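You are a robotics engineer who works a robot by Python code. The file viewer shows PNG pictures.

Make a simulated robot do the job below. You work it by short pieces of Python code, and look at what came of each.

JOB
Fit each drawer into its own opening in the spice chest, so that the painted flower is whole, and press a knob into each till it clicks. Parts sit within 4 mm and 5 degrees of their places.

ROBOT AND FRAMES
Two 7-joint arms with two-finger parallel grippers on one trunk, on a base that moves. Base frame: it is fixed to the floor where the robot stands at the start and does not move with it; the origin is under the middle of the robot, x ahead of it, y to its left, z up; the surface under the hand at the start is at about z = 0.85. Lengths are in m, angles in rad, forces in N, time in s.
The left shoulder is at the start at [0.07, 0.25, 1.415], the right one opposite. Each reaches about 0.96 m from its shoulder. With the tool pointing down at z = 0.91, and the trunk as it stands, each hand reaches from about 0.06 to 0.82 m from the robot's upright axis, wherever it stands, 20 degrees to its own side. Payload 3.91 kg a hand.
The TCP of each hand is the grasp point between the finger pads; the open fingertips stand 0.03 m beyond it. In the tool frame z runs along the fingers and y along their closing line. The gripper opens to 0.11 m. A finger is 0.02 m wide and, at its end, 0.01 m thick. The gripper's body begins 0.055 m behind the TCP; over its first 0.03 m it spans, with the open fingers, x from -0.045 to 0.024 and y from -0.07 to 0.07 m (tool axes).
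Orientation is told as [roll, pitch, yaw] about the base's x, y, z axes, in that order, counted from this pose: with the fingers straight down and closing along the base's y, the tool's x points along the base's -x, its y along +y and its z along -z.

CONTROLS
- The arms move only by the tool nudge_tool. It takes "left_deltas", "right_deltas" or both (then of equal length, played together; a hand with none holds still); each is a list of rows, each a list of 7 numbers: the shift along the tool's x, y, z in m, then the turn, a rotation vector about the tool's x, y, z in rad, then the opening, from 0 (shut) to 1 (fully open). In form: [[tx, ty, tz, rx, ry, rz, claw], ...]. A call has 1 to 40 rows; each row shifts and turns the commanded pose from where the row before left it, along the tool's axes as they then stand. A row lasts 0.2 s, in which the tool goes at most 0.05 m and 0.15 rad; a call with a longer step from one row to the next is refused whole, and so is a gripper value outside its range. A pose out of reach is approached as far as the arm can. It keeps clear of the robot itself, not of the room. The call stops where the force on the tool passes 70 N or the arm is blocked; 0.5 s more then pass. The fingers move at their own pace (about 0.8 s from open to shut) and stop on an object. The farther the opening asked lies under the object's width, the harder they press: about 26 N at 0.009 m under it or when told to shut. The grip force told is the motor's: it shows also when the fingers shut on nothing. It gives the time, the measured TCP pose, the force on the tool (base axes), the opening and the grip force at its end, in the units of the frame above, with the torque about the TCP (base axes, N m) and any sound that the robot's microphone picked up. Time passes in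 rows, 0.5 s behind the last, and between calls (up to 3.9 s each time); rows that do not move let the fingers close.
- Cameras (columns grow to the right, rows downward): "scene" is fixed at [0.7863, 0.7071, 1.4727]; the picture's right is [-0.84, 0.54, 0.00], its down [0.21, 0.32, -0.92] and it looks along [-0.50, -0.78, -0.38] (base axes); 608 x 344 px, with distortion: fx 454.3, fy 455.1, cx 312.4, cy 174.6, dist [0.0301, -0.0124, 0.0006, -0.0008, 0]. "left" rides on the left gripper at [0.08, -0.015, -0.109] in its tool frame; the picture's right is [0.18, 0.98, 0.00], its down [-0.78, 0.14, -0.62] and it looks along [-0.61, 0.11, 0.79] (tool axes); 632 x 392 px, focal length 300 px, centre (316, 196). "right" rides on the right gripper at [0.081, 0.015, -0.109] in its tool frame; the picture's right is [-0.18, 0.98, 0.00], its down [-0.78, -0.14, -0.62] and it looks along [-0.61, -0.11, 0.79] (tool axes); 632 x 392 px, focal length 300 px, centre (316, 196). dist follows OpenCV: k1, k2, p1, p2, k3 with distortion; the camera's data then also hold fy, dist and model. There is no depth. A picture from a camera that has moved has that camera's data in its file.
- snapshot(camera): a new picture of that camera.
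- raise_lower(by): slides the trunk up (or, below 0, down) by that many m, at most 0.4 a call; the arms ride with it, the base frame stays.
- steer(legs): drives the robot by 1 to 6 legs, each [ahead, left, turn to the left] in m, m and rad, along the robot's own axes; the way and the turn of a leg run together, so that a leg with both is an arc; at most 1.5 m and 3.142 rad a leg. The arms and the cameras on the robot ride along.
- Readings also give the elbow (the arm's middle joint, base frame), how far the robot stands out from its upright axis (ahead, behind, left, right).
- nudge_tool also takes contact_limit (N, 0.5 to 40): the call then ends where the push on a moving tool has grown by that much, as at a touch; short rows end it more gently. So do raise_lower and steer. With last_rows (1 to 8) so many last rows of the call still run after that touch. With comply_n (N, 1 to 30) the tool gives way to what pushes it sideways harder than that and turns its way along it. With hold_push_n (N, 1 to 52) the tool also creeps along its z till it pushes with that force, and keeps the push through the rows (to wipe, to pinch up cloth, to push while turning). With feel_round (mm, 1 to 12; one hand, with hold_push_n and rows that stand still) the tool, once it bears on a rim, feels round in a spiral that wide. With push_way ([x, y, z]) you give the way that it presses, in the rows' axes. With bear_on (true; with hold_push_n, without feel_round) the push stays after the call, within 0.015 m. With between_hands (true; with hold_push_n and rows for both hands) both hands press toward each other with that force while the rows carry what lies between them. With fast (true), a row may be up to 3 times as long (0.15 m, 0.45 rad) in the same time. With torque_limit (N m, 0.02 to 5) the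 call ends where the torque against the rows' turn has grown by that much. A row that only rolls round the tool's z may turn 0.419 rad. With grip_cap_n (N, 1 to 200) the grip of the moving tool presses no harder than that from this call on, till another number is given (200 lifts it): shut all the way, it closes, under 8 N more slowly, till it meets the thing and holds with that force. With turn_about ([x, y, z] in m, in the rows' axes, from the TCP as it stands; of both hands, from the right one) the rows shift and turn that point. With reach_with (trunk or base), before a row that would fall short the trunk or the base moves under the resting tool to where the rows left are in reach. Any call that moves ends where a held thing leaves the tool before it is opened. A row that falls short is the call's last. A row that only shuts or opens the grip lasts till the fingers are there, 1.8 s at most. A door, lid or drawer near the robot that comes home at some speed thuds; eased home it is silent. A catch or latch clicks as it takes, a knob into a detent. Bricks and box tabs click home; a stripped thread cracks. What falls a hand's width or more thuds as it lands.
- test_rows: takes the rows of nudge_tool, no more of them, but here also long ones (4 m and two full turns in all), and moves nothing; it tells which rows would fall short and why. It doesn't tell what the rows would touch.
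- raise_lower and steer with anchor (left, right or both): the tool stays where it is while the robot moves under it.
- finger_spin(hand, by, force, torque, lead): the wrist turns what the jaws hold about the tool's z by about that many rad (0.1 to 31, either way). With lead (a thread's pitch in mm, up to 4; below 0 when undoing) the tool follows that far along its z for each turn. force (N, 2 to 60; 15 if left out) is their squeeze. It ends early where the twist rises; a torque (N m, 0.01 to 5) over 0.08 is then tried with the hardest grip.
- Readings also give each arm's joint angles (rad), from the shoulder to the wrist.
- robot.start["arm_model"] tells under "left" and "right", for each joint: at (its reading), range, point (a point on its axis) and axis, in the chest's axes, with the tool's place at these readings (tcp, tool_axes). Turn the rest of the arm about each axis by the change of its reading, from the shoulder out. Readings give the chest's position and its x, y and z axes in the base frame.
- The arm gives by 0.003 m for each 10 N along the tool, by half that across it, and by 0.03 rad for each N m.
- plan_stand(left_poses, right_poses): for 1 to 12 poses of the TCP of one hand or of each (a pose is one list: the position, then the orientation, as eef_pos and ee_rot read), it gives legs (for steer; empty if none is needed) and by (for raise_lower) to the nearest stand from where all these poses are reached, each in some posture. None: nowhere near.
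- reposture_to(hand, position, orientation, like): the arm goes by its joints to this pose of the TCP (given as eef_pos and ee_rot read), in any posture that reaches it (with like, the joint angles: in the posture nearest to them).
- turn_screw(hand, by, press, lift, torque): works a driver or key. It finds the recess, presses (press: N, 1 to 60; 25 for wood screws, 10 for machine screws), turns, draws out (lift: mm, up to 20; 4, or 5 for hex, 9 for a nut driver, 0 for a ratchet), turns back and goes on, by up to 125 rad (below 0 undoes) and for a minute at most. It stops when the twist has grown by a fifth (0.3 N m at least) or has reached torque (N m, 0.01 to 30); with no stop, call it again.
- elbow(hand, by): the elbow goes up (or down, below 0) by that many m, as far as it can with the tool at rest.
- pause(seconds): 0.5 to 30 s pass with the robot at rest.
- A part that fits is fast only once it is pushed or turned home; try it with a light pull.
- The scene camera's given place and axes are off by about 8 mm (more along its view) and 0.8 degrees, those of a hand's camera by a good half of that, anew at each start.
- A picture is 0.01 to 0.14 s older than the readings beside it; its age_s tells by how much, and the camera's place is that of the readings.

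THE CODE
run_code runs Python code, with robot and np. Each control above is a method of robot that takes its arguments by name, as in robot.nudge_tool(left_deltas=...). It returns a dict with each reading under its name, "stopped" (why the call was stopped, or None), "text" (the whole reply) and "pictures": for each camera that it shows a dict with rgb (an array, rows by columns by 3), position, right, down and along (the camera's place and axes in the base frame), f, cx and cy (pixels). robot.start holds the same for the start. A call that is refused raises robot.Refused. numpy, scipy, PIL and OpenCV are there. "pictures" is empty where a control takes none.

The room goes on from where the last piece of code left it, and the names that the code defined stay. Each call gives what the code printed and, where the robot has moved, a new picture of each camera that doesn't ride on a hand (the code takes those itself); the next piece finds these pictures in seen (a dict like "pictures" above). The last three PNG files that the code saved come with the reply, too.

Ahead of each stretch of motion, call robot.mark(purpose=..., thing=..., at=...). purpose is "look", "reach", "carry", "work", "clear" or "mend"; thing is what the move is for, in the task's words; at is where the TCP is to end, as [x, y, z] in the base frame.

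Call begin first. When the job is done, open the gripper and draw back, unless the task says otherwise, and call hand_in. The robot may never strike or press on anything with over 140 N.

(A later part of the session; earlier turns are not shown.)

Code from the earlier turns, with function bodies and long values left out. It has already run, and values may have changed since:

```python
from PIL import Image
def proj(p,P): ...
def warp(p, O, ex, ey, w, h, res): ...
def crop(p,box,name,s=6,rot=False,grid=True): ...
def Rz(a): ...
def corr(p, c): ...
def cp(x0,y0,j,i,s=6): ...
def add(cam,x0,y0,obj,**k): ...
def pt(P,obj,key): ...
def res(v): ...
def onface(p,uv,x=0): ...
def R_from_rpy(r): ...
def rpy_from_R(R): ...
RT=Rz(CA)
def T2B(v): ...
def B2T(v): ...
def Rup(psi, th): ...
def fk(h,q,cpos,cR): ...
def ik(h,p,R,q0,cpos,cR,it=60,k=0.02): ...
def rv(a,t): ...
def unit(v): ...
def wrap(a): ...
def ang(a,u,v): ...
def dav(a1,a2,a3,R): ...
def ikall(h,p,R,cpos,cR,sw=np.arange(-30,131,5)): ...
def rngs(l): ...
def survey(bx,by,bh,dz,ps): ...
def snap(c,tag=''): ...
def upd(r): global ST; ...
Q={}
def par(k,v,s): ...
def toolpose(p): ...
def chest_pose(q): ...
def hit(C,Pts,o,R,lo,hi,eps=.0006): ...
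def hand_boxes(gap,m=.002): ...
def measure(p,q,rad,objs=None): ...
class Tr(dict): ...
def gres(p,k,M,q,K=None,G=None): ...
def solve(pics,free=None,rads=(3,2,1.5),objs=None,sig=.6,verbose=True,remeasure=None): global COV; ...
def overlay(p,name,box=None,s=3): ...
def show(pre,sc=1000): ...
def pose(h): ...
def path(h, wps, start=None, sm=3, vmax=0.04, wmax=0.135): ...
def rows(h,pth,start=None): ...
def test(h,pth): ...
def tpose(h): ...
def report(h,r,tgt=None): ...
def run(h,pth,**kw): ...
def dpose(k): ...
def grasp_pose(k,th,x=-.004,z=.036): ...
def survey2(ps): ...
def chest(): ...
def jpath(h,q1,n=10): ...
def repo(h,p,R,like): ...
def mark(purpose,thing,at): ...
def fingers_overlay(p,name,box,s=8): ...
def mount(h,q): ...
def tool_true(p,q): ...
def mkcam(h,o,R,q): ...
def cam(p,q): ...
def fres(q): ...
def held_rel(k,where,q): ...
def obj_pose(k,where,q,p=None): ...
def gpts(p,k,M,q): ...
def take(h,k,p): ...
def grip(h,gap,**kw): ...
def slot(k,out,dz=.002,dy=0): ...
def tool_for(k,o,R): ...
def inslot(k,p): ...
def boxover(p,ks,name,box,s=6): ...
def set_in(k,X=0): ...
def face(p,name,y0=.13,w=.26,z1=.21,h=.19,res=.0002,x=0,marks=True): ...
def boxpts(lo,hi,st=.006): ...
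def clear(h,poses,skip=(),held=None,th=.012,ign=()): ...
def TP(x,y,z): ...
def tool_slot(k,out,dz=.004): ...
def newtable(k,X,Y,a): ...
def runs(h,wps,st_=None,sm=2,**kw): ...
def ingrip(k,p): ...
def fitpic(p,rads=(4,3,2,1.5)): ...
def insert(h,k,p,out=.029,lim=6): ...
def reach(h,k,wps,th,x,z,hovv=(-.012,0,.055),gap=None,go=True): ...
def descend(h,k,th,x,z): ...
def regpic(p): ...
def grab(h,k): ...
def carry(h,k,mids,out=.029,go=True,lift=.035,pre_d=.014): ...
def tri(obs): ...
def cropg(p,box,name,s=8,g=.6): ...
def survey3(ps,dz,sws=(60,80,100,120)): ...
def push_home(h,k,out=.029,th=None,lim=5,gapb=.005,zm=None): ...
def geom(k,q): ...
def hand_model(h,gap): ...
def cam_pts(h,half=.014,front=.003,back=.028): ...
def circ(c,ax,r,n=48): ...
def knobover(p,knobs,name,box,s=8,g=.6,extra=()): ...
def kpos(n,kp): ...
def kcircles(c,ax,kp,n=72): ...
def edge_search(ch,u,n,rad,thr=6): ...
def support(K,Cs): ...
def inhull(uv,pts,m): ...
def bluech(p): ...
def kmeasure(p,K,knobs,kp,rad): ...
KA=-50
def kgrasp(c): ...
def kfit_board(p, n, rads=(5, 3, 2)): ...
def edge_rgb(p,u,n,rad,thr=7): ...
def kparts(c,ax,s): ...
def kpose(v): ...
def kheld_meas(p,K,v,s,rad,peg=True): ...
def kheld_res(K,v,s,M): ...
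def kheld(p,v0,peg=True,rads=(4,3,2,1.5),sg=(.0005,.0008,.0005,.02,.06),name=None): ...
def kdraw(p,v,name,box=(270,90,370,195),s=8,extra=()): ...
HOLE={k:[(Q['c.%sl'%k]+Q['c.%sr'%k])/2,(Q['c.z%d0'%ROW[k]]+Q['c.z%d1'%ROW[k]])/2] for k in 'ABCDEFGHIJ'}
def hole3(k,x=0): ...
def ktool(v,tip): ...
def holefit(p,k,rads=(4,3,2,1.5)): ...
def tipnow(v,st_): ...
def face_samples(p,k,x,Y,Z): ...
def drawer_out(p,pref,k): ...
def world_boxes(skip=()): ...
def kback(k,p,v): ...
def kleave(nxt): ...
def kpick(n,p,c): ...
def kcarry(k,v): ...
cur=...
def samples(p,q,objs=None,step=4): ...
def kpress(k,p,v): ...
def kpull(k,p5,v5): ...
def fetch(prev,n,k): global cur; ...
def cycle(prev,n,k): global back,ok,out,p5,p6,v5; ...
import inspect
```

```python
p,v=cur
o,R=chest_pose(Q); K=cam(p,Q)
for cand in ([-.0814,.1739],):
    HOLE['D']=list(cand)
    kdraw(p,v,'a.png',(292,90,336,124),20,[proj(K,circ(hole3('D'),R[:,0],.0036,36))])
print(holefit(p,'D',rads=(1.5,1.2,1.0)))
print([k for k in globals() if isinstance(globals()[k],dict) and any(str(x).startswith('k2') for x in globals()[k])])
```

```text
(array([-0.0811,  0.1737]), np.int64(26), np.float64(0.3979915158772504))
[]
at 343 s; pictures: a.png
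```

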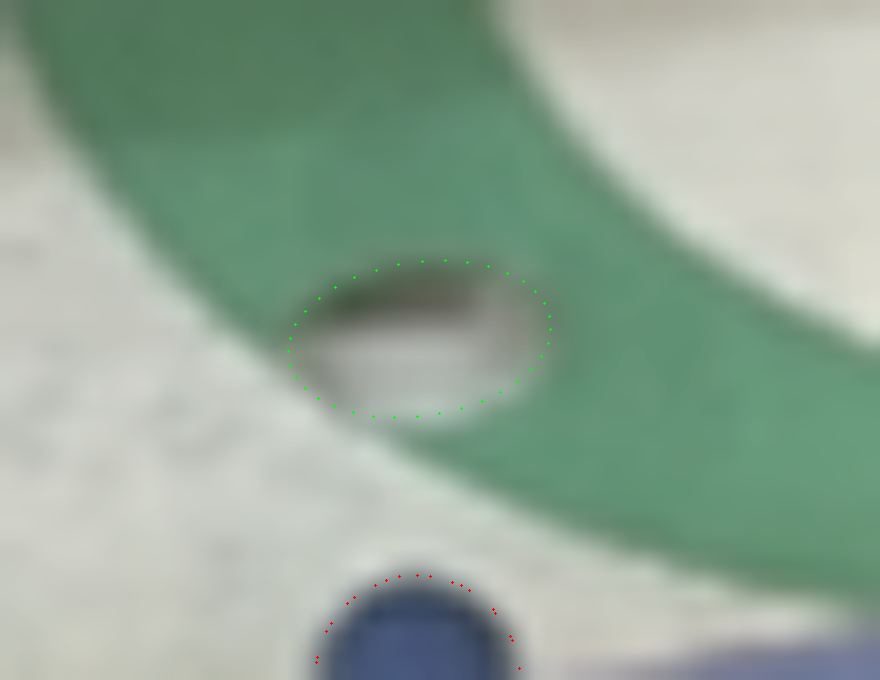

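```python
HOLE['D']=[-.0814,.1737]
_holefit0=holefit
def holefit(p,k,rads=(1.8,1.5,1.2,1.0)):
    r=_holefit0(p,k,rads)
    if r is None or r[2]>.6: print('hole fit not used',r); return None
    return r
t_,d_=tipnow(cur[1],tool_true(cur[0],Q)); print((t_-[0,*HOLE['D']])*1000)
ok,p5,v5=kpress('D',*cur)
if ok: p6,out,back=kpull('D',p5,v5)
```

```text
[-8.6608  1.0854  1.912 ]
right stop=None T=[ 0.5721 -0.2699  0.18  ] gap=0.0205 F=[-9.3  1.6 -1.7] q=[ 1.41  0.54 -2.17  1.96  0.06 -1.17 -1.16] elb=[ 0.36 -0.58  0.49] err mm=[-6.4 -1.1  0.8] deg=[0.17 0.32 0.16]
    time: 345.1 | right joints allow a turn about the tool's z of: [5.934, -2.269] | heard: snap
k2D {'c': 206} res 0.48 dp [-0.4 -0.8  0.5 -2.3  2.1  0.1]
held mm [-0.7  0.1 22.3] tilt deg [0.5 0.3] tip [14.4 -0.  43.5] {'head': 11, 'rim': 8, 'fl': 16} res 0.66
tip rel hole mm [ 8.2 -0.2  0.1] [1.     0.0046 0.0033]
right stop=None T=[ 0.5691 -0.2699  0.1805] gap=0.0205 F=[ 0.4 -0.2  0.1] q=[ 1.41  0.55 -2.17  1.98  0.05 -1.19 -1.16] elb=[ 0.36 -0.58  0.49] err mm=[ 5.6 -0.   0.5] deg=[-0.   -0.34 -0.17]
    time: 346.3 | right joints allow a turn about the tool's z of: [5.934, -2.269]
k3D {'c': 201} res 0.49 dp [-0.9 -0.3  0.6 -1.8  1.2 -0.1]
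drawer D stands out mm 3.00 ncc 0.92 n 1466
tip rel hole mm [ 5.  -0.5  0.4] [1.     0.0015 0.0077]
at 346 s; pictures: scene, b.png, c.png
```

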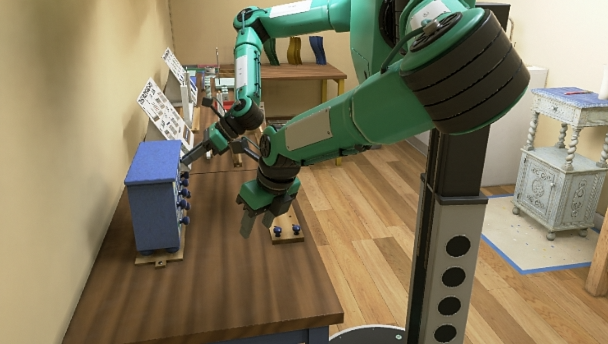

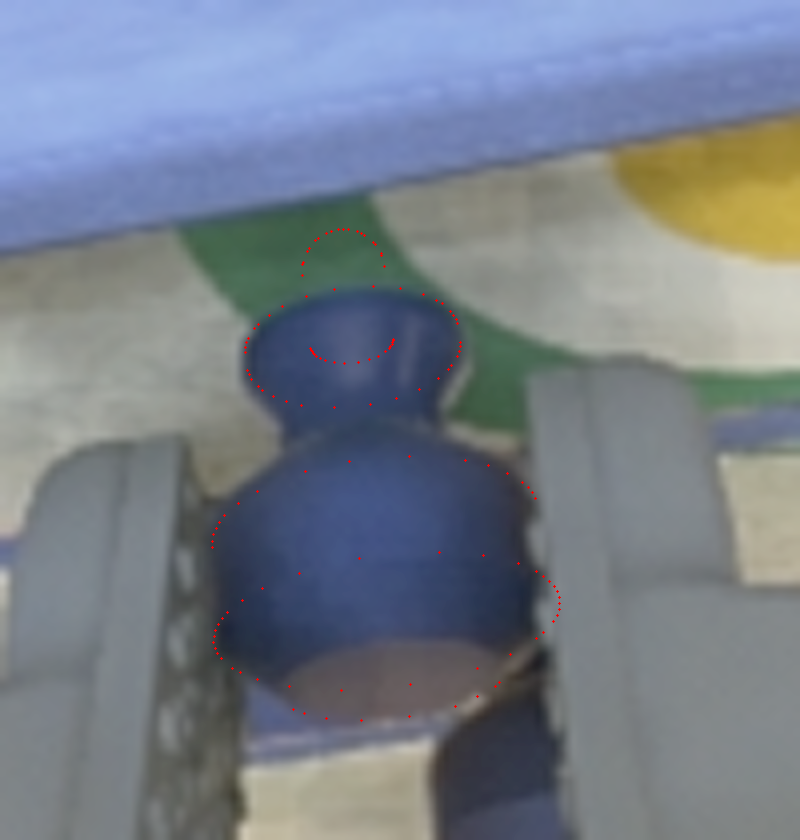

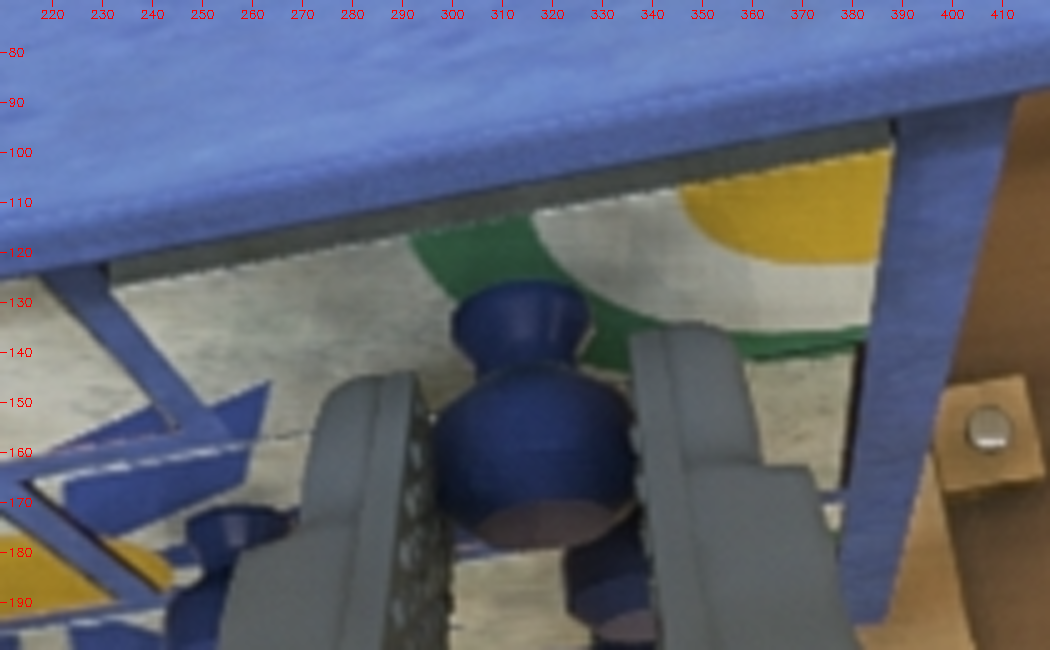

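```python
fetch('D',(0,4),'H')
```

```text
right stop=None T=[ 0.5723 -0.2711  0.1803] gap=0.0205 F=[-3.1  0.7 -0.7] q=[ 1.41  0.54 -2.16  1.96  0.06 -1.18 -1.16] elb=[ 0.36 -0.58  0.49] err mm=[-1.9 -1.9  1.2] deg=[0.03 0.15 0.22]
    time: 347.2 | right joints allow a turn about the tool's z of: [5.934, -2.269]
clearance {} of 20
right stop=None T=[ 0.5739 -0.269   0.1801] gap=0.0364 F=[ 0.2 -0.3  0.7] q=[ 1.41  0.54 -2.16  1.96  0.06 -1.18 -1.16] elb=[ 0.36 -0.58  0.49] err mm=[ 1.6  2.1 -0.2] deg=[-0.07  0.11 -0.09]
    time: 347.9 | right joints allow a turn about the tool's z of: [5.934, -2.269]
right stop=None T=[ 0.3752 -0.1054  0.0642] gap=0.0364 F=[0.3 0.3 0.8] q=[ 0.98  0.4  -1.75  1.69  1.56 -0.98 -1.24] elb=[ 0.33 -0.52  0.34] err mm=[ 0.  -2.4 -0.6] deg=[-0.14  0.   -0.03]
    time: 352.2 | right joints allow a turn about the tool's z of: [4.189, -1.745]
knob (0, 4) shift mm [-1.1  0.7  1.8] pts 98 66 res 0.26
right stop=None T=[ 0.3697 -0.0965  0.0434] gap=0.0364 F=[0.1 0.4 0.5] q=[ 0.94  0.38 -1.76  1.64  1.53 -0.96 -1.25] elb=[ 0.33 -0.51  0.34] err mm=[-0.   0.5  0.6] deg=[-0.11 -0.03 -0.06]
    time: 353.3 | right joints allow a turn about the tool's z of: [4.189, -1.745]
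knob (0, 4) shift mm [-0.8  1.4  1.2] pts 85 71 res 0.27
grip point in tool mm [ 0.5 -0.2 22.8]
right stop=None T=[ 0.3705 -0.0974  0.0425] gap=0.0201 F=[-0.2 -0.2 -0.1] q=[ 0.94  0.37 -1.76  1.64  1.54 -0.96 -1.26] elb=[ 0.33 -0.51  0.33]
    time: 353.9 | right joints allow a turn about the tool's z of: [4.189, -1.745]
held mm [-0.5 -0.  22.8] tilt deg [0.4 0.7] tip [14.5 -0.3 44. ] {'head': 13, 'rim': 15, 'fl': 17} res 0.26
clearance {} of 22
right stop=None T=[ 0.5526 -0.1813  0.1813] gap=0.0201 F=[0.1 0.1 0.3] q=[ 1.45  0.27 -2.22  1.94  0.18 -1.35 -1.02] elb=[ 0.41 -0.48  0.5 ] err mm=[-2.   0.9  1.5] deg=[-0.   -0.21 -0.42]
    time: 358.5 | right joints allow a turn about the tool's z of: [5.585, -2.269]
kH {'c': 212} res 0.33 dp [-0.9 -0.4  1.  -1.   0.5 -0.5]
held mm [-0.5 -0.  22.9] tilt deg [0.2 0. ] tip [14.5 -0.  44.1] {'head': 11, 'rim': 9, 'fl': 17, 'peg': 19} res 0.32
hole [0.005  0.1739] (array([0.0053, 0.1738]), np.int64(28), np.float64(0.22922306023309968))
tip rel hole mm [-10.4   0.3   0.3] [ 0.9998 -0.0194  0.0007]
at 359 s; pictures: scene, b.png, a.png, c.png
```

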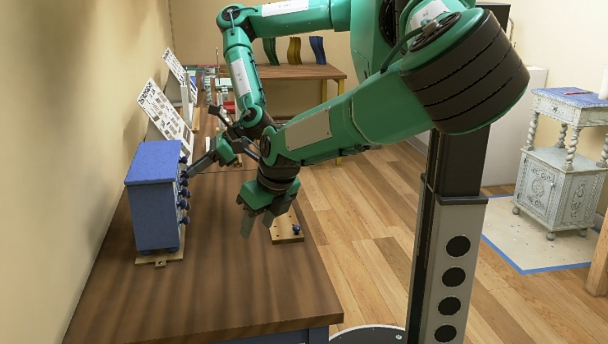

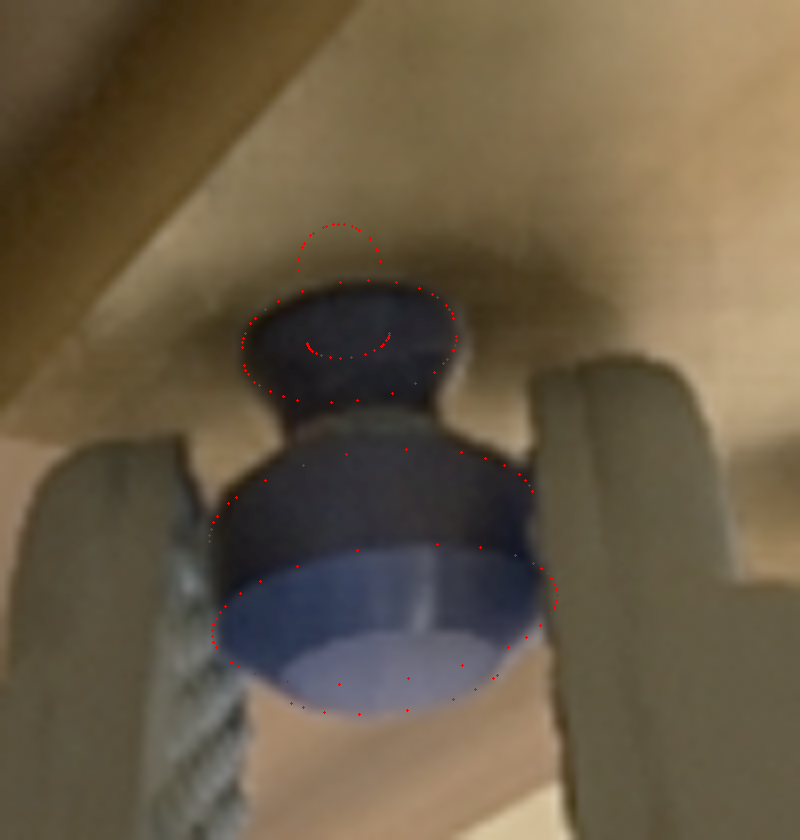

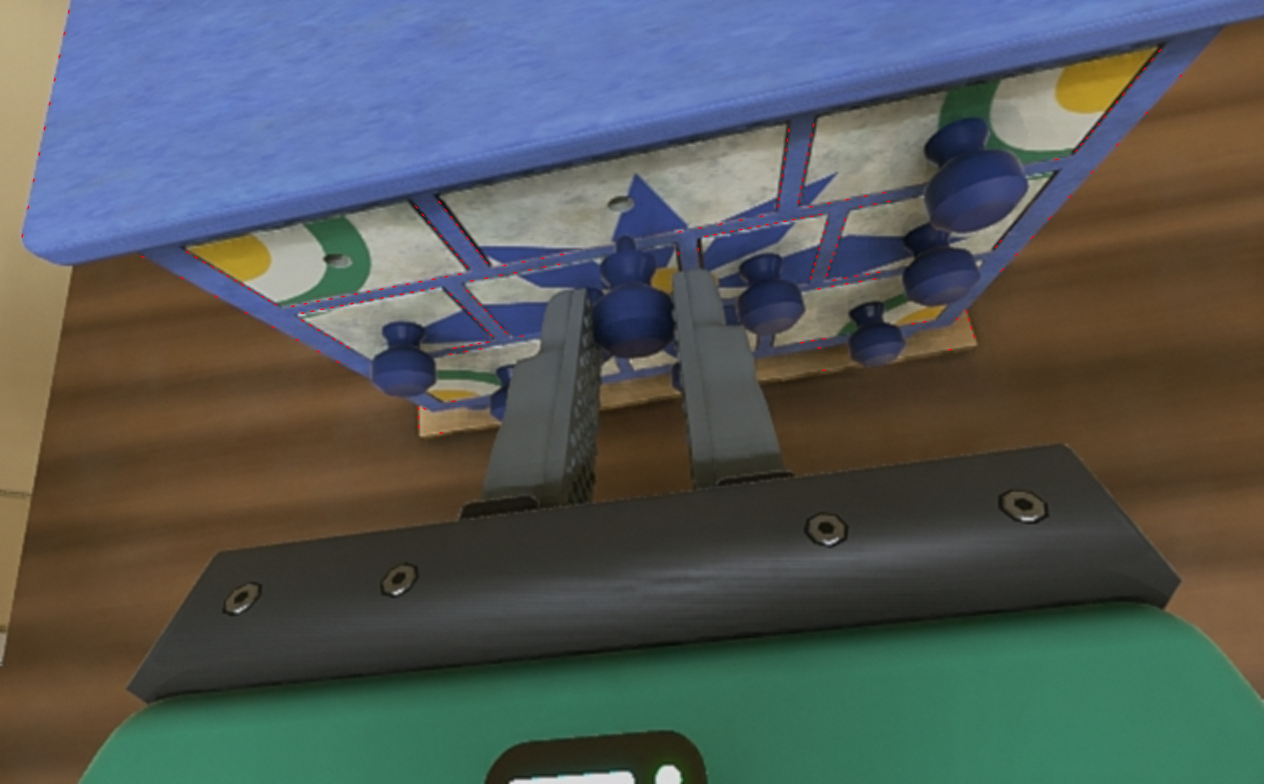

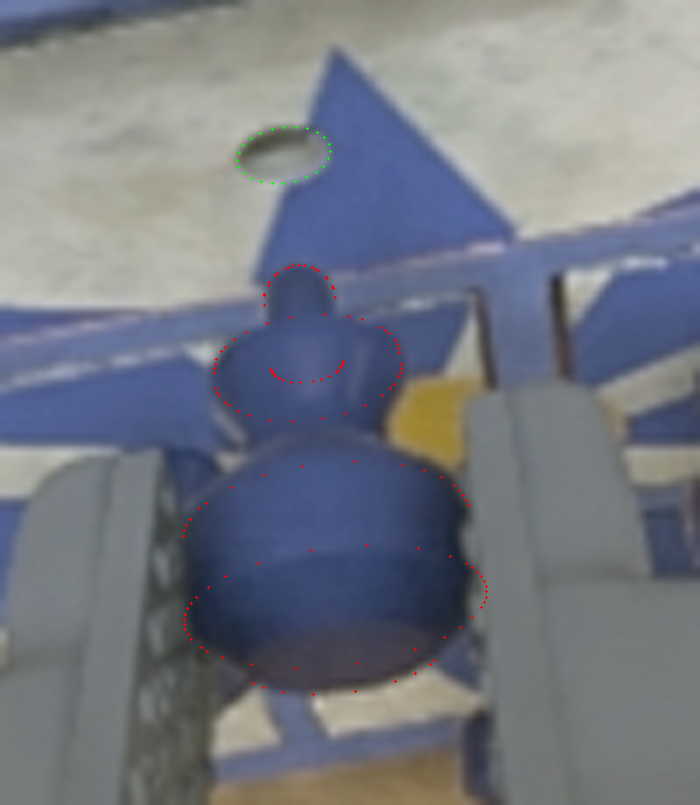

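```python
ok,p5,v5=kpress('H',*cur)
if ok: p6,out,back=kpull('H',p5,v5)
```

```text
right stop=None T=[ 0.5726 -0.1813  0.1797] gap=0.0201 F=[-11.6  -0.    0.1] q=[ 1.46  0.28 -2.22  1.89  0.19 -1.27 -1.04] elb=[ 0.41 -0.49  0.51] err mm=[-5.4  0.8  0.6] deg=[0.3  0.49 0.3 ]
    time: 361.1 | right joints allow a turn about the tool's z of: [5.411, -2.269] | heard: snap
k2H {'c': 170} res 0.32 dp [-0.6  0.7  0.3 -2.3  1.   1.6]
held mm [-0.4  0.  22.9] tilt deg [-0.1  0.1] tip [14.5 -0.  44.2] {'head': 12, 'rim': 7, 'fl': 17} res 0.32
tip rel hole mm [ 8.8  0.2 -1.2] [ 0.9999  0.0037 -0.0122]
right stop=None T=[ 0.5695 -0.1813  0.1799] gap=0.0201 F=[-0.3 -0.7 -0.6] q=[ 1.48  0.27 -2.23  1.91  0.18 -1.29 -1.02] elb=[ 0.41 -0.49  0.51] err mm=[6.8 0.1 0.2] deg=[-0.1  -0.4   0.03]
    time: 362.6 | right joints allow a turn about the tool's z of: [5.585, -2.269]
k3H {'c': 166} res 0.30 dp [-1.   0.6  0.6 -1.8  1.4  0.2]
drawer H stands out mm 2.75 ncc 0.86 n 2333
tip rel hole mm [ 5.9  0.2 -1.1] [ 1.     0.004 -0.005]
at 363 s; pictures: scene, b.png, c.png
```

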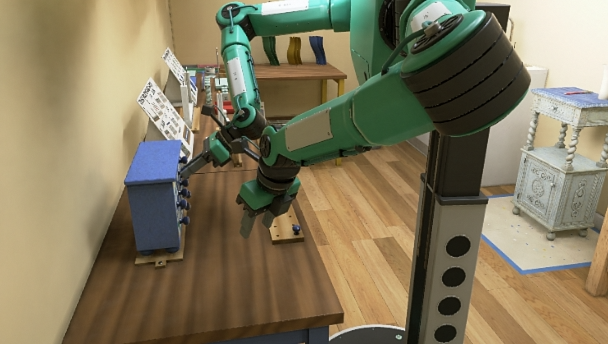

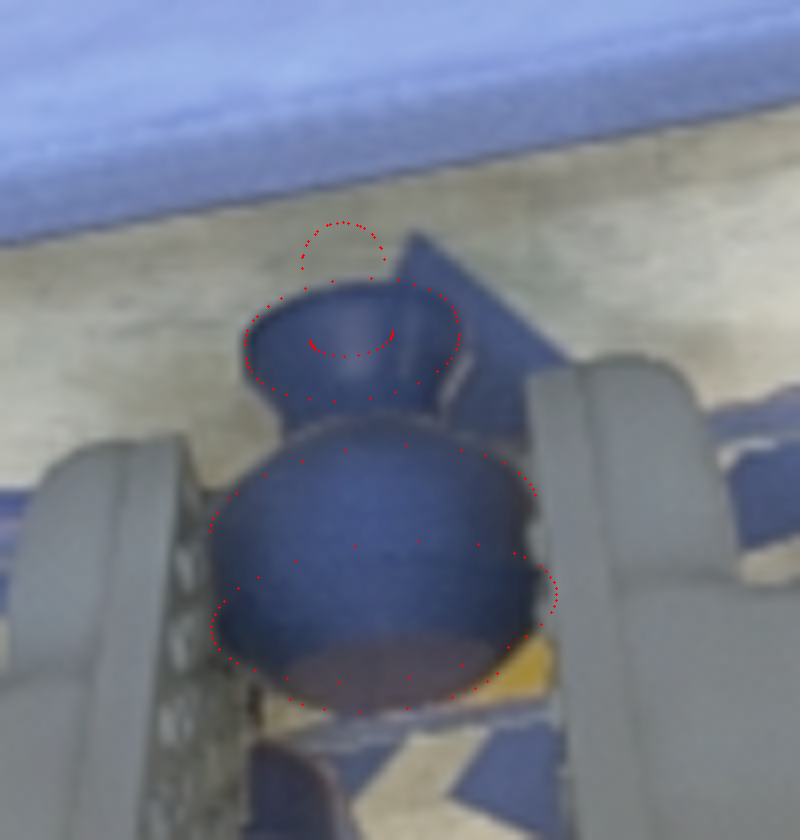

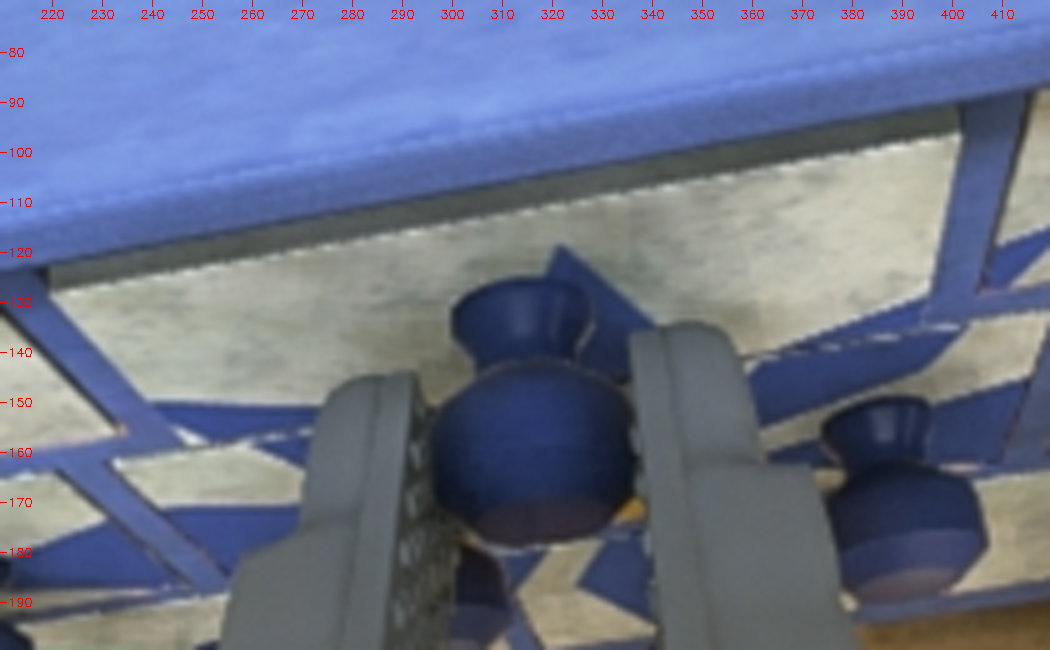

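```python
fetch('H',(1,4),'G')
```

```text
right stop=None T=[ 0.5719 -0.1821  0.1802] gap=0.0201 F=[-0.1  0.3 -0.1] q=[ 1.48  0.27 -2.23  1.9   0.19 -1.28 -1.03] elb=[ 0.41 -0.48  0.51] err mm=[-1.6 -0.2  0.7] deg=[0.01 0.1  0.05]
    time: 363.3 | right joints allow a turn about the tool's z of: [5.585, -2.269]
clearance {} of 20
right stop=None T=[ 0.572  -0.182   0.1804] gap=0.0363 F=[ 1.  -0.7 -0.1] q=[ 1.48  0.27 -2.23  1.9   0.19 -1.28 -1.03] elb=[ 0.41 -0.48  0.51] err mm=[0.2 0.1 0.2] deg=[-0.07  0.06  0.08]
    time: 363.9 | right joints allow a turn about the tool's z of: [5.585, -2.269]
right stop=None T=[ 0.326  -0.103   0.0656] gap=0.0363 F=[0.9 0.2 0.6] q=[ 0.97  0.43 -1.82  1.81  1.46 -0.92 -1.12] elb=[ 0.32 -0.53  0.34] err mm=[ 0.7 -0.1  0.8] deg=[-0.01 -0.07  0.1 ]
    time: 368.5 | right joints allow a turn about the tool's z of: [4.189, -1.745]
knob (1, 4) shift mm [-0.6  0.9  1.1] pts 69 66 res 0.26
right stop=None T=[ 0.3201 -0.0958  0.0417] gap=0.0363 F=[ 0.7  0.9 -0.5] q=[ 0.93  0.4  -1.83  1.76  1.44 -0.9  -1.14] elb=[ 0.32 -0.52  0.33] err mm=[-0.2  0.9 -0.4] deg=[-0.01 -0.07  0.1 ]
    time: 369.8 | right joints allow a turn about the tool's z of: [4.189, -1.745]
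knob (1, 4) shift mm [-1.2  1.4  0.8] pts 74 71 res 0.36
grip point in tool mm [-0.1  0.7 21.8]
right stop=None T=[ 0.3197 -0.0974  0.0416] gap=0.0202 F=[ 1.1 -0.4 -0.4] q=[ 0.93  0.41 -1.83  1.76  1.44 -0.9  -1.14] elb=[ 0.32 -0.52  0.33]
    time: 370.8 | right joints allow a turn about the tool's z of: [4.189, -1.745]
held mm [-0.6  0.  22.1] tilt deg [0.6 0.7] tip [14.5 -0.3 43.2] {'head': 13, 'rim': 15, 'fl': 17} res 0.26
clearance {} of 22
right stop=None T=[ 0.5541 -0.0999  0.1793] gap=0.0202 F=[ 0.6 -0.2  0.4] q=[ 1.49  0.04 -2.24  1.83  0.32 -1.38 -0.94] elb=[ 0.44 -0.39  0.51] err mm=[-1.2 -0.  -0.2] deg=[ 0.2  -0.22 -0.13]
    time: 375.5 | right joints allow a turn about the tool's z of: [5.236, -2.443]
kG {'c': 177} res 0.35 dp [-0.3  0.3  0.5  1.2  0.8  0.8]
held mm [-0.5 -0.1 21.9] tilt deg [ 0.3 -0.3] tip [14.4  0.  43.1] {'head': 11, 'rim': 12, 'fl': 17, 'peg': 20} res 0.39
hole [0.0873 0.1739] (array([0.0883, 0.1738]), np.int64(26), np.float64(0.3029190268131847))
tip rel hole mm [-9.4 -1.5 -0.9] [ 0.9998 -0.0186 -0.0017]
at 375 s; pictures: scene, b.png, a.png, c.png
```

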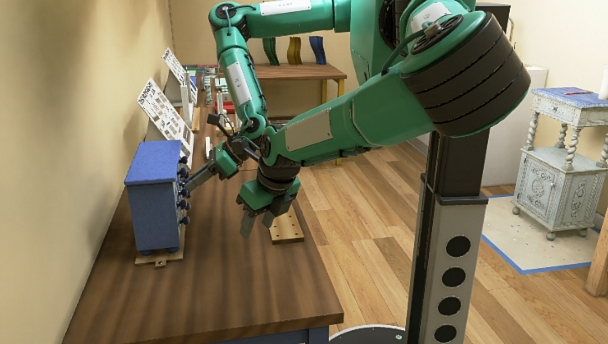

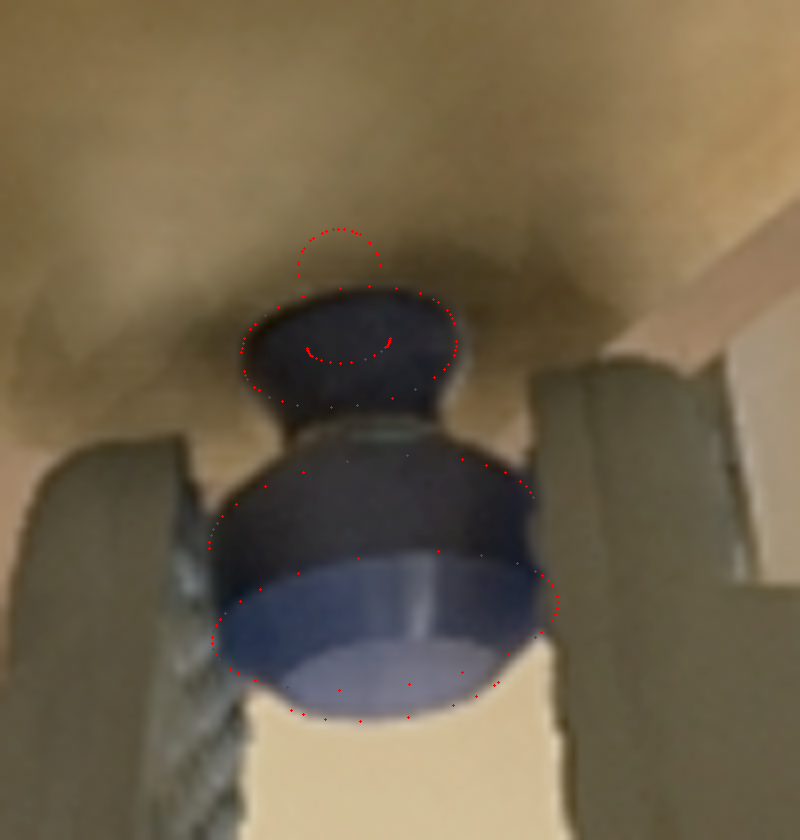

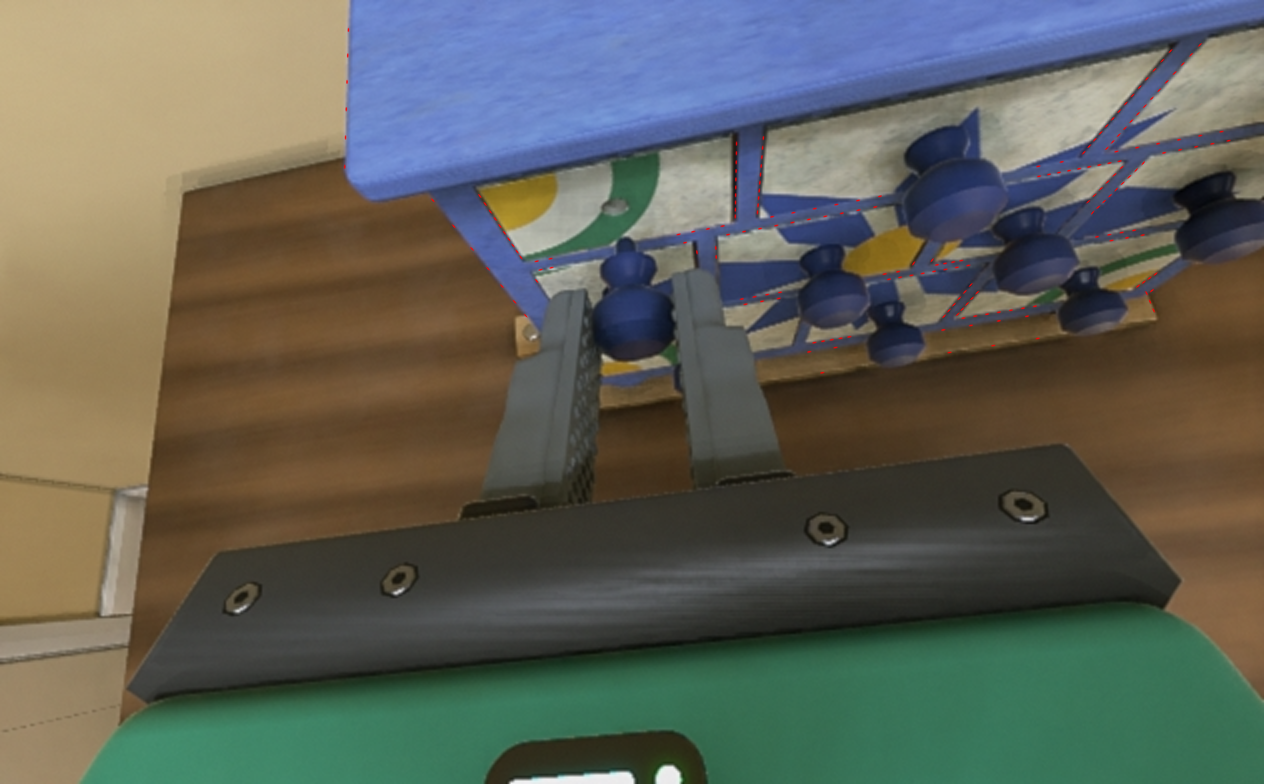

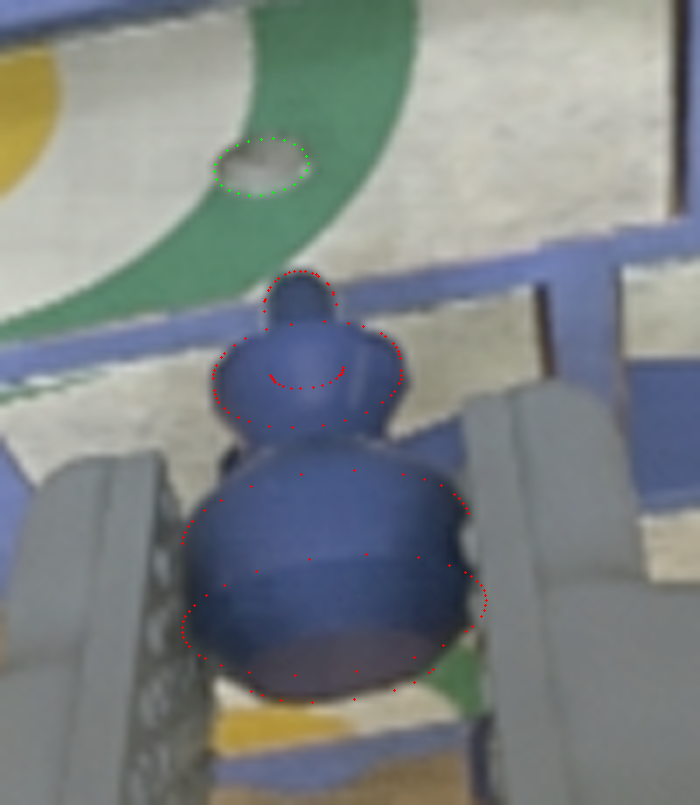

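```python
ok,p5,v5=kpress('G',*cur)
if ok: p6,out,back=kpull('G',p5,v5)
```

```text
right stop=None T=[ 0.5727 -0.0988  0.1797] gap=0.0202 F=[-11.7  -1.8  -1. ] q=[ 1.5   0.04 -2.24  1.78  0.34 -1.31 -0.98] elb=[ 0.44 -0.4   0.51] err mm=[-6.1  0.5  1. ] deg=[-0.17  0.71  0.09]
    time: 377.9 | right joints allow a turn about the tool's z of: [5.061, -2.269] | heard: snap
k2G {'c': 137} res 0.46 dp [-0.5  0.2 -0.2  0.7  2.1  1.1]
held mm [-0.3  0.1 21.9] tilt deg [-1.1  0.1] tip [14.2  0.  43.4] {'head': 12, 'rim': 8, 'fl': 17} res 0.51
tip rel hole mm [ 8.5  0.2 -0.7] [ 0.9994  0.0076 -0.0339]
right stop=None T=[ 0.5676 -0.0989  0.1794] gap=0.0202 F=[-0.9 -0.3 -1.1] q=[ 1.5   0.04 -2.24  1.8   0.32 -1.33 -0.97] elb=[ 0.44 -0.4   0.51] err mm=[ 4.9 -0.2 -0.3] deg=[ 0.01 -0.52  0.11]
    time: 379.1 | right joints allow a turn about the tool's z of: [5.236, -2.443]
k3G {'c': 130} res 0.43 dp [-0.4  0.4  0.3 -0.6  1.3  0.6]
drawer G stands out mm 4.75 ncc 0.91 n 844
tip rel hole mm [ 3.7 -0.  -0.5] [ 0.9996  0.0077 -0.0259]
at 379 s; pictures: scene, b.png, c.png
```

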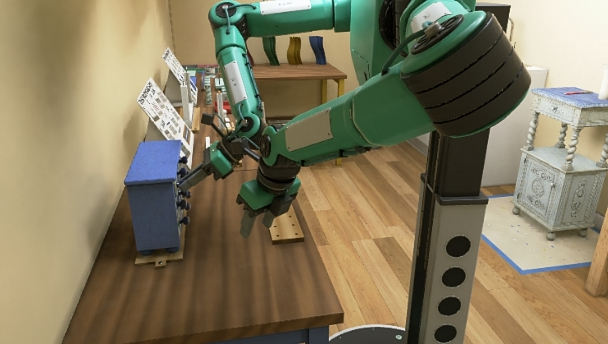

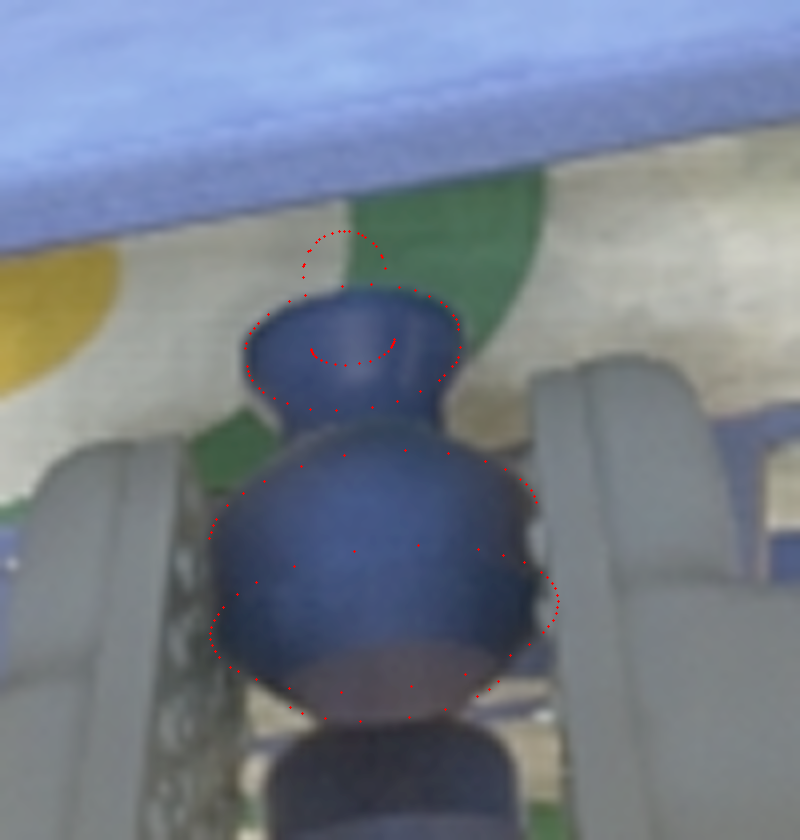

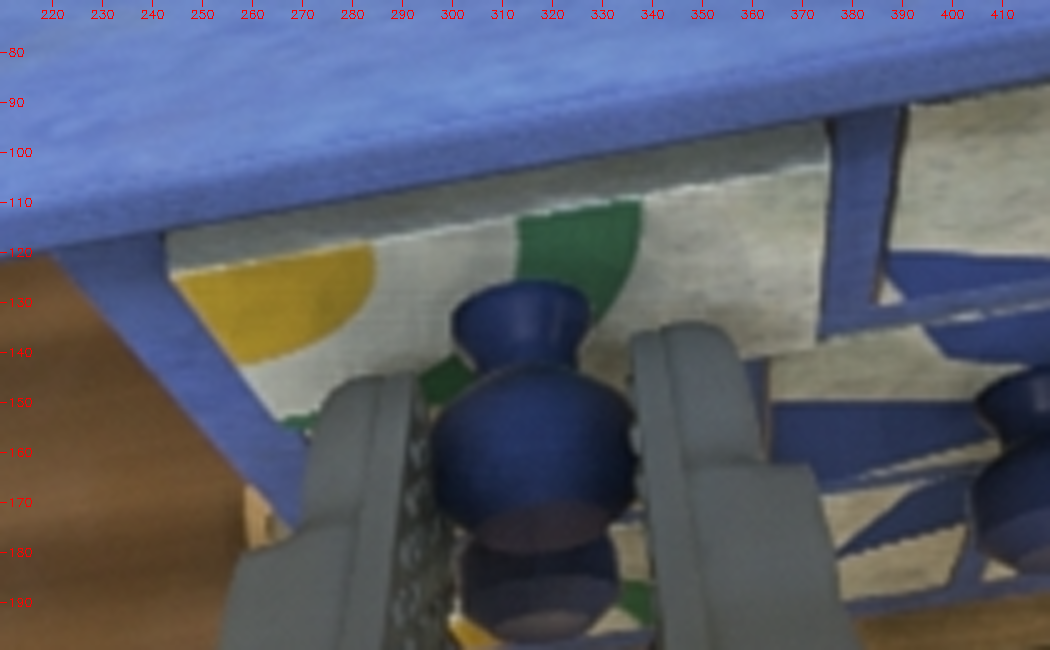

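```python
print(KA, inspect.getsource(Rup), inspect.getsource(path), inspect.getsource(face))
p0,R0_=pose('right'); print(B2T(p0), RT.T@R0_)
o,R=chest_pose(Q)
cp=np.array([.081,.015,-.109]); Rc=np.array([[-.18,.98,0],[-.78,-.14,-.62],[-.61,-.11,.79]])
for th in (55,60,65,70):
  for (x,z) in ((.46,.15),(.44,.13),(.44,.10),(.42,.12),(.46,.10)):
    P=TP(x,-.16,z); Rt=Rup(0,th) if KA>3 else Rup(0,th)
    C=P+Rt@cp; out_=[]
    for y_,z_ in ((.125,.2),(-.125,.2),(.125,.04),(-.125,.04)):
        d=Rc@(Rt.T@(o+R@[0,y_,z_]-C)); out_.append((round(316+300*d[0]/d[2]),round(196+300*d[1]/d[2])))
    print(th,x,z,out_)
```

```text
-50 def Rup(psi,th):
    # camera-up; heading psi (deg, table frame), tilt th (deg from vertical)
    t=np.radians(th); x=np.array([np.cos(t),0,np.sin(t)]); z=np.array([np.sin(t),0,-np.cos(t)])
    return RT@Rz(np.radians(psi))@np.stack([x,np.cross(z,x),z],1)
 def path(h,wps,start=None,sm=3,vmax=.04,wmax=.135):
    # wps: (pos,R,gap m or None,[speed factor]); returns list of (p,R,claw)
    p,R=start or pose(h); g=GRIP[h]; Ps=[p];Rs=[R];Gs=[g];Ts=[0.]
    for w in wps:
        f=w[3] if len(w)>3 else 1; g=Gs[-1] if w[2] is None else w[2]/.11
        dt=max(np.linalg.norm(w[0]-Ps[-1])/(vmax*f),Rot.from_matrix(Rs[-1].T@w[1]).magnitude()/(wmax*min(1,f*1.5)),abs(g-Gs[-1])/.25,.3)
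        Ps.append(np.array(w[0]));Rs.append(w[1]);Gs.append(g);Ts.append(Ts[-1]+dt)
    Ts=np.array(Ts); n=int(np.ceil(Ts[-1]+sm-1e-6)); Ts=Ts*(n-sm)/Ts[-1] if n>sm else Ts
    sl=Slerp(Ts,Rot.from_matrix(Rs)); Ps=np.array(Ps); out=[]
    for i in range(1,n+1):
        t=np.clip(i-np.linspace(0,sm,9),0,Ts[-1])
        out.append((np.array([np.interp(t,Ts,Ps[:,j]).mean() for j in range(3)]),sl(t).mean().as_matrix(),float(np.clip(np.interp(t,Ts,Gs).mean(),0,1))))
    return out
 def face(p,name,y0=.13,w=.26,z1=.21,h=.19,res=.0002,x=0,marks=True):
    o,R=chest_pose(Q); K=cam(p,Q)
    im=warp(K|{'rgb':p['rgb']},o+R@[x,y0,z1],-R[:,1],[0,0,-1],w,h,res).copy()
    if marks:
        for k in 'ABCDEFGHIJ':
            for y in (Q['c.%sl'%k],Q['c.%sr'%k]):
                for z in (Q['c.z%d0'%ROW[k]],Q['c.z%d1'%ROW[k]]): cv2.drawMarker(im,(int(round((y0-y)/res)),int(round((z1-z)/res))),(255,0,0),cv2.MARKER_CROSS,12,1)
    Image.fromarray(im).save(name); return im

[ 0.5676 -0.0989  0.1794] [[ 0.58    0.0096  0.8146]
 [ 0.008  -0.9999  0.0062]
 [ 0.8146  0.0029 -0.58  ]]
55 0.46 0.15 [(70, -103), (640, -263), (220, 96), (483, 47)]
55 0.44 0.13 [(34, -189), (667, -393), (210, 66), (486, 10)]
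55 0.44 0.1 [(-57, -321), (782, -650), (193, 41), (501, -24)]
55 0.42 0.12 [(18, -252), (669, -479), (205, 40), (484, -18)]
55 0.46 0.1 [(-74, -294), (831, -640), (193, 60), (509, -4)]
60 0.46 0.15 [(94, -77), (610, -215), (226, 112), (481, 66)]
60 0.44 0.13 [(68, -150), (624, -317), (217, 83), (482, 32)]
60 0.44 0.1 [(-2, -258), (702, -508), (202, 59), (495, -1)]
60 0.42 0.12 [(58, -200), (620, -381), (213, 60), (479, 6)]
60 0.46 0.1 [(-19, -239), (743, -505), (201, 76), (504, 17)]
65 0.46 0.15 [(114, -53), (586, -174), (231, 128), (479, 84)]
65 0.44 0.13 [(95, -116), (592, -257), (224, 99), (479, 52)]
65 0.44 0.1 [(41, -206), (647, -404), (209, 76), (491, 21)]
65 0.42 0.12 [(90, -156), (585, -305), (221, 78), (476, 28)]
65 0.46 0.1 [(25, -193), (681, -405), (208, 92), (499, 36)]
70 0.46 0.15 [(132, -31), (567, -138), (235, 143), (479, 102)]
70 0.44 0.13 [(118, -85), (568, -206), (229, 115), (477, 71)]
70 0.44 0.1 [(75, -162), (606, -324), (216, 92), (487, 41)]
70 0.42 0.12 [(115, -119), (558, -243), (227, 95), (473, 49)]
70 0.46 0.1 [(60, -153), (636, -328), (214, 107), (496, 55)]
at 379 s; pictures: none, as the robot has not moved
```

```python
for th in (55,65,72):
  for (x,z) in ((.46,.19),(.46,.22),(.44,.22),(.44,.25),(.48,.2),(.48,.22)):
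    P=TP(x,-.15,z); Rt=Rup(0,th)
    C=P+Rt@cp; out_=[]
    for y_,z_ in ((.125,.2),(-.125,.2),(.125,.04),(-.125,.04)):
        d=Rc@(Rt.T@(o+R@[0,y_,z_]-C)); out_.append((round(316+300*d[0]/d[2]),round(196+300*d[1]/d[2])))
    print(th,x,z,out_,B2T(C).round(3))
```

```text
55 0.46 0.19 [(146, -26), (593, -134), (245, 116), (478, 75)] [ 0.417 -0.165  0.311]
55 0.46 0.22 [(176, 17), (557, -68), (254, 130), (468, 93)] [ 0.417 -0.165  0.341]
55 0.44 0.22 [(177, -5), (546, -90), (253, 115), (464, 78)] [ 0.397 -0.165  0.341]
55 0.44 0.25 [(198, 29), (522, -41), (261, 127), (456, 94)] [ 0.397 -0.165  0.371]
55 0.48 0.2 [(155, 14), (593, -84), (249, 137), (480, 97)] [ 0.437 -0.165  0.321]
55 0.48 0.22 [(174, 40), (568, -44), (255, 145), (473, 108)] [ 0.437 -0.165  0.341]
65 0.46 0.19 [(172, 12), (561, -75), (253, 149), (477, 112)] [ 0.395 -0.165  0.302]
65 0.46 0.22 [(195, 50), (537, -21), (262, 163), (469, 130)] [ 0.395 -0.165  0.332]
65 0.44 0.22 [(197, 34), (525, -36), (262, 149), (464, 116)] [ 0.375 -0.165  0.332]
65 0.44 0.25 [(215, 65), (508, 6), (269, 162), (457, 132)] [ 0.375 -0.165  0.362]
65 0.48 0.2 [(176, 44), (567, -38), (256, 168), (480, 132)] [ 0.415 -0.165  0.312]
65 0.48 0.22 [(192, 68), (549, -3), (261, 176), (475, 144)] [ 0.415 -0.165  0.332]
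72 0.46 0.19 [(186, 36), (546, -40), (258, 170), (478, 136)] [ 0.381 -0.165  0.293]
72 0.46 0.22 [(206, 72), (527, 9), (266, 185), (471, 154)] [ 0.381 -0.165  0.323]
72 0.44 0.22 [(209, 58), (515, -4), (266, 173), (465, 142)] [ 0.361 -0.165  0.323]
72 0.44 0.25 [(224, 88), (502, 35), (273, 186), (460, 158)] [ 0.361 -0.165  0.353]
72 0.48 0.2 [(188, 64), (554, -10), (260, 189), (482, 156)] [ 0.401 -0.165  0.303]
72 0.48 0.22 [(202, 88), (540, 23), (265, 198), (477, 168)] [ 0.401 -0.165  0.323]
at 379 s; pictures: none, as the robot has not moved
```

```python
kback('G',p6,v5)
pth,wps=kleave(None)
end=TP(.465,-.18,.235)
wps=wps+[(end,Rup(0,70),.11)]
tail=path('right',wps); clear('right',tail,th=.004); t=test('right',pth+tail); print(t[:200])
if t.startswith('every'):
    mark('clear','knob',end)
    run('right',pth); run('right',path('right',wps))
    pf=snap('right','final'); pf['use_filled']=True; fitpic(pf); overlay(pf,'a.png',s=2); face(pf,'b.png')
    Image.fromarray(pf['rgb']).resize((1896,1176),Image.LANCZOS).crop((400,0,1800,750)).save('c.png')
```

```text
right stop=None T=[ 0.5735 -0.099   0.18  ] gap=0.0202 F=[-4.3  0.1  0.9] q=[ 1.5   0.04 -2.24  1.79  0.33 -1.32 -0.98] elb=[ 0.43 -0.4   0.52] err mm=[-0.8  0.3  0.3] deg=[-0.08  0.29  0.06]
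    time: 380.2 | right joints allow a turn about the tool's z of: [5.061, -2.443]
clearance {} of 8
every row is in reach
right stop=None T=[ 0.5733 -0.0996  0.18  ] gap=0.0362 F=[0.2 1.5 0.4] q=[ 1.5   0.04 -2.24  1.79  0.33 -1.32 -0.98] elb=[ 0.44 -0.39  0.51] err mm=[-0.2 -0.6  0. ] deg=[0. 0. 0.]
    time: 381.9 | right joints allow a turn about the tool's z of: [5.236, -2.443]
right stop=None T=[ 0.4645 -0.18    0.2261] gap=0.1100 F=[ 1.8 -0.2 -0.4] q=[ 1.36  0.28 -2.26  2.19 -0.15 -1.78 -1.  ] elb=[ 0.4  -0.49  0.46] err mm=[-0.5 -0.  -1.4] deg=[ 0.12 -0.02  0.02]
    time: 384.1 | right joints allow a turn about the tool's z of: [5.76, -2.443]
final {'c': 251} res 0.22 dp [ 0.5 -0.   0.5  0.9  0.4  1. ]
at 384 s; pictures: scene, a.png, b.png, c.png
```

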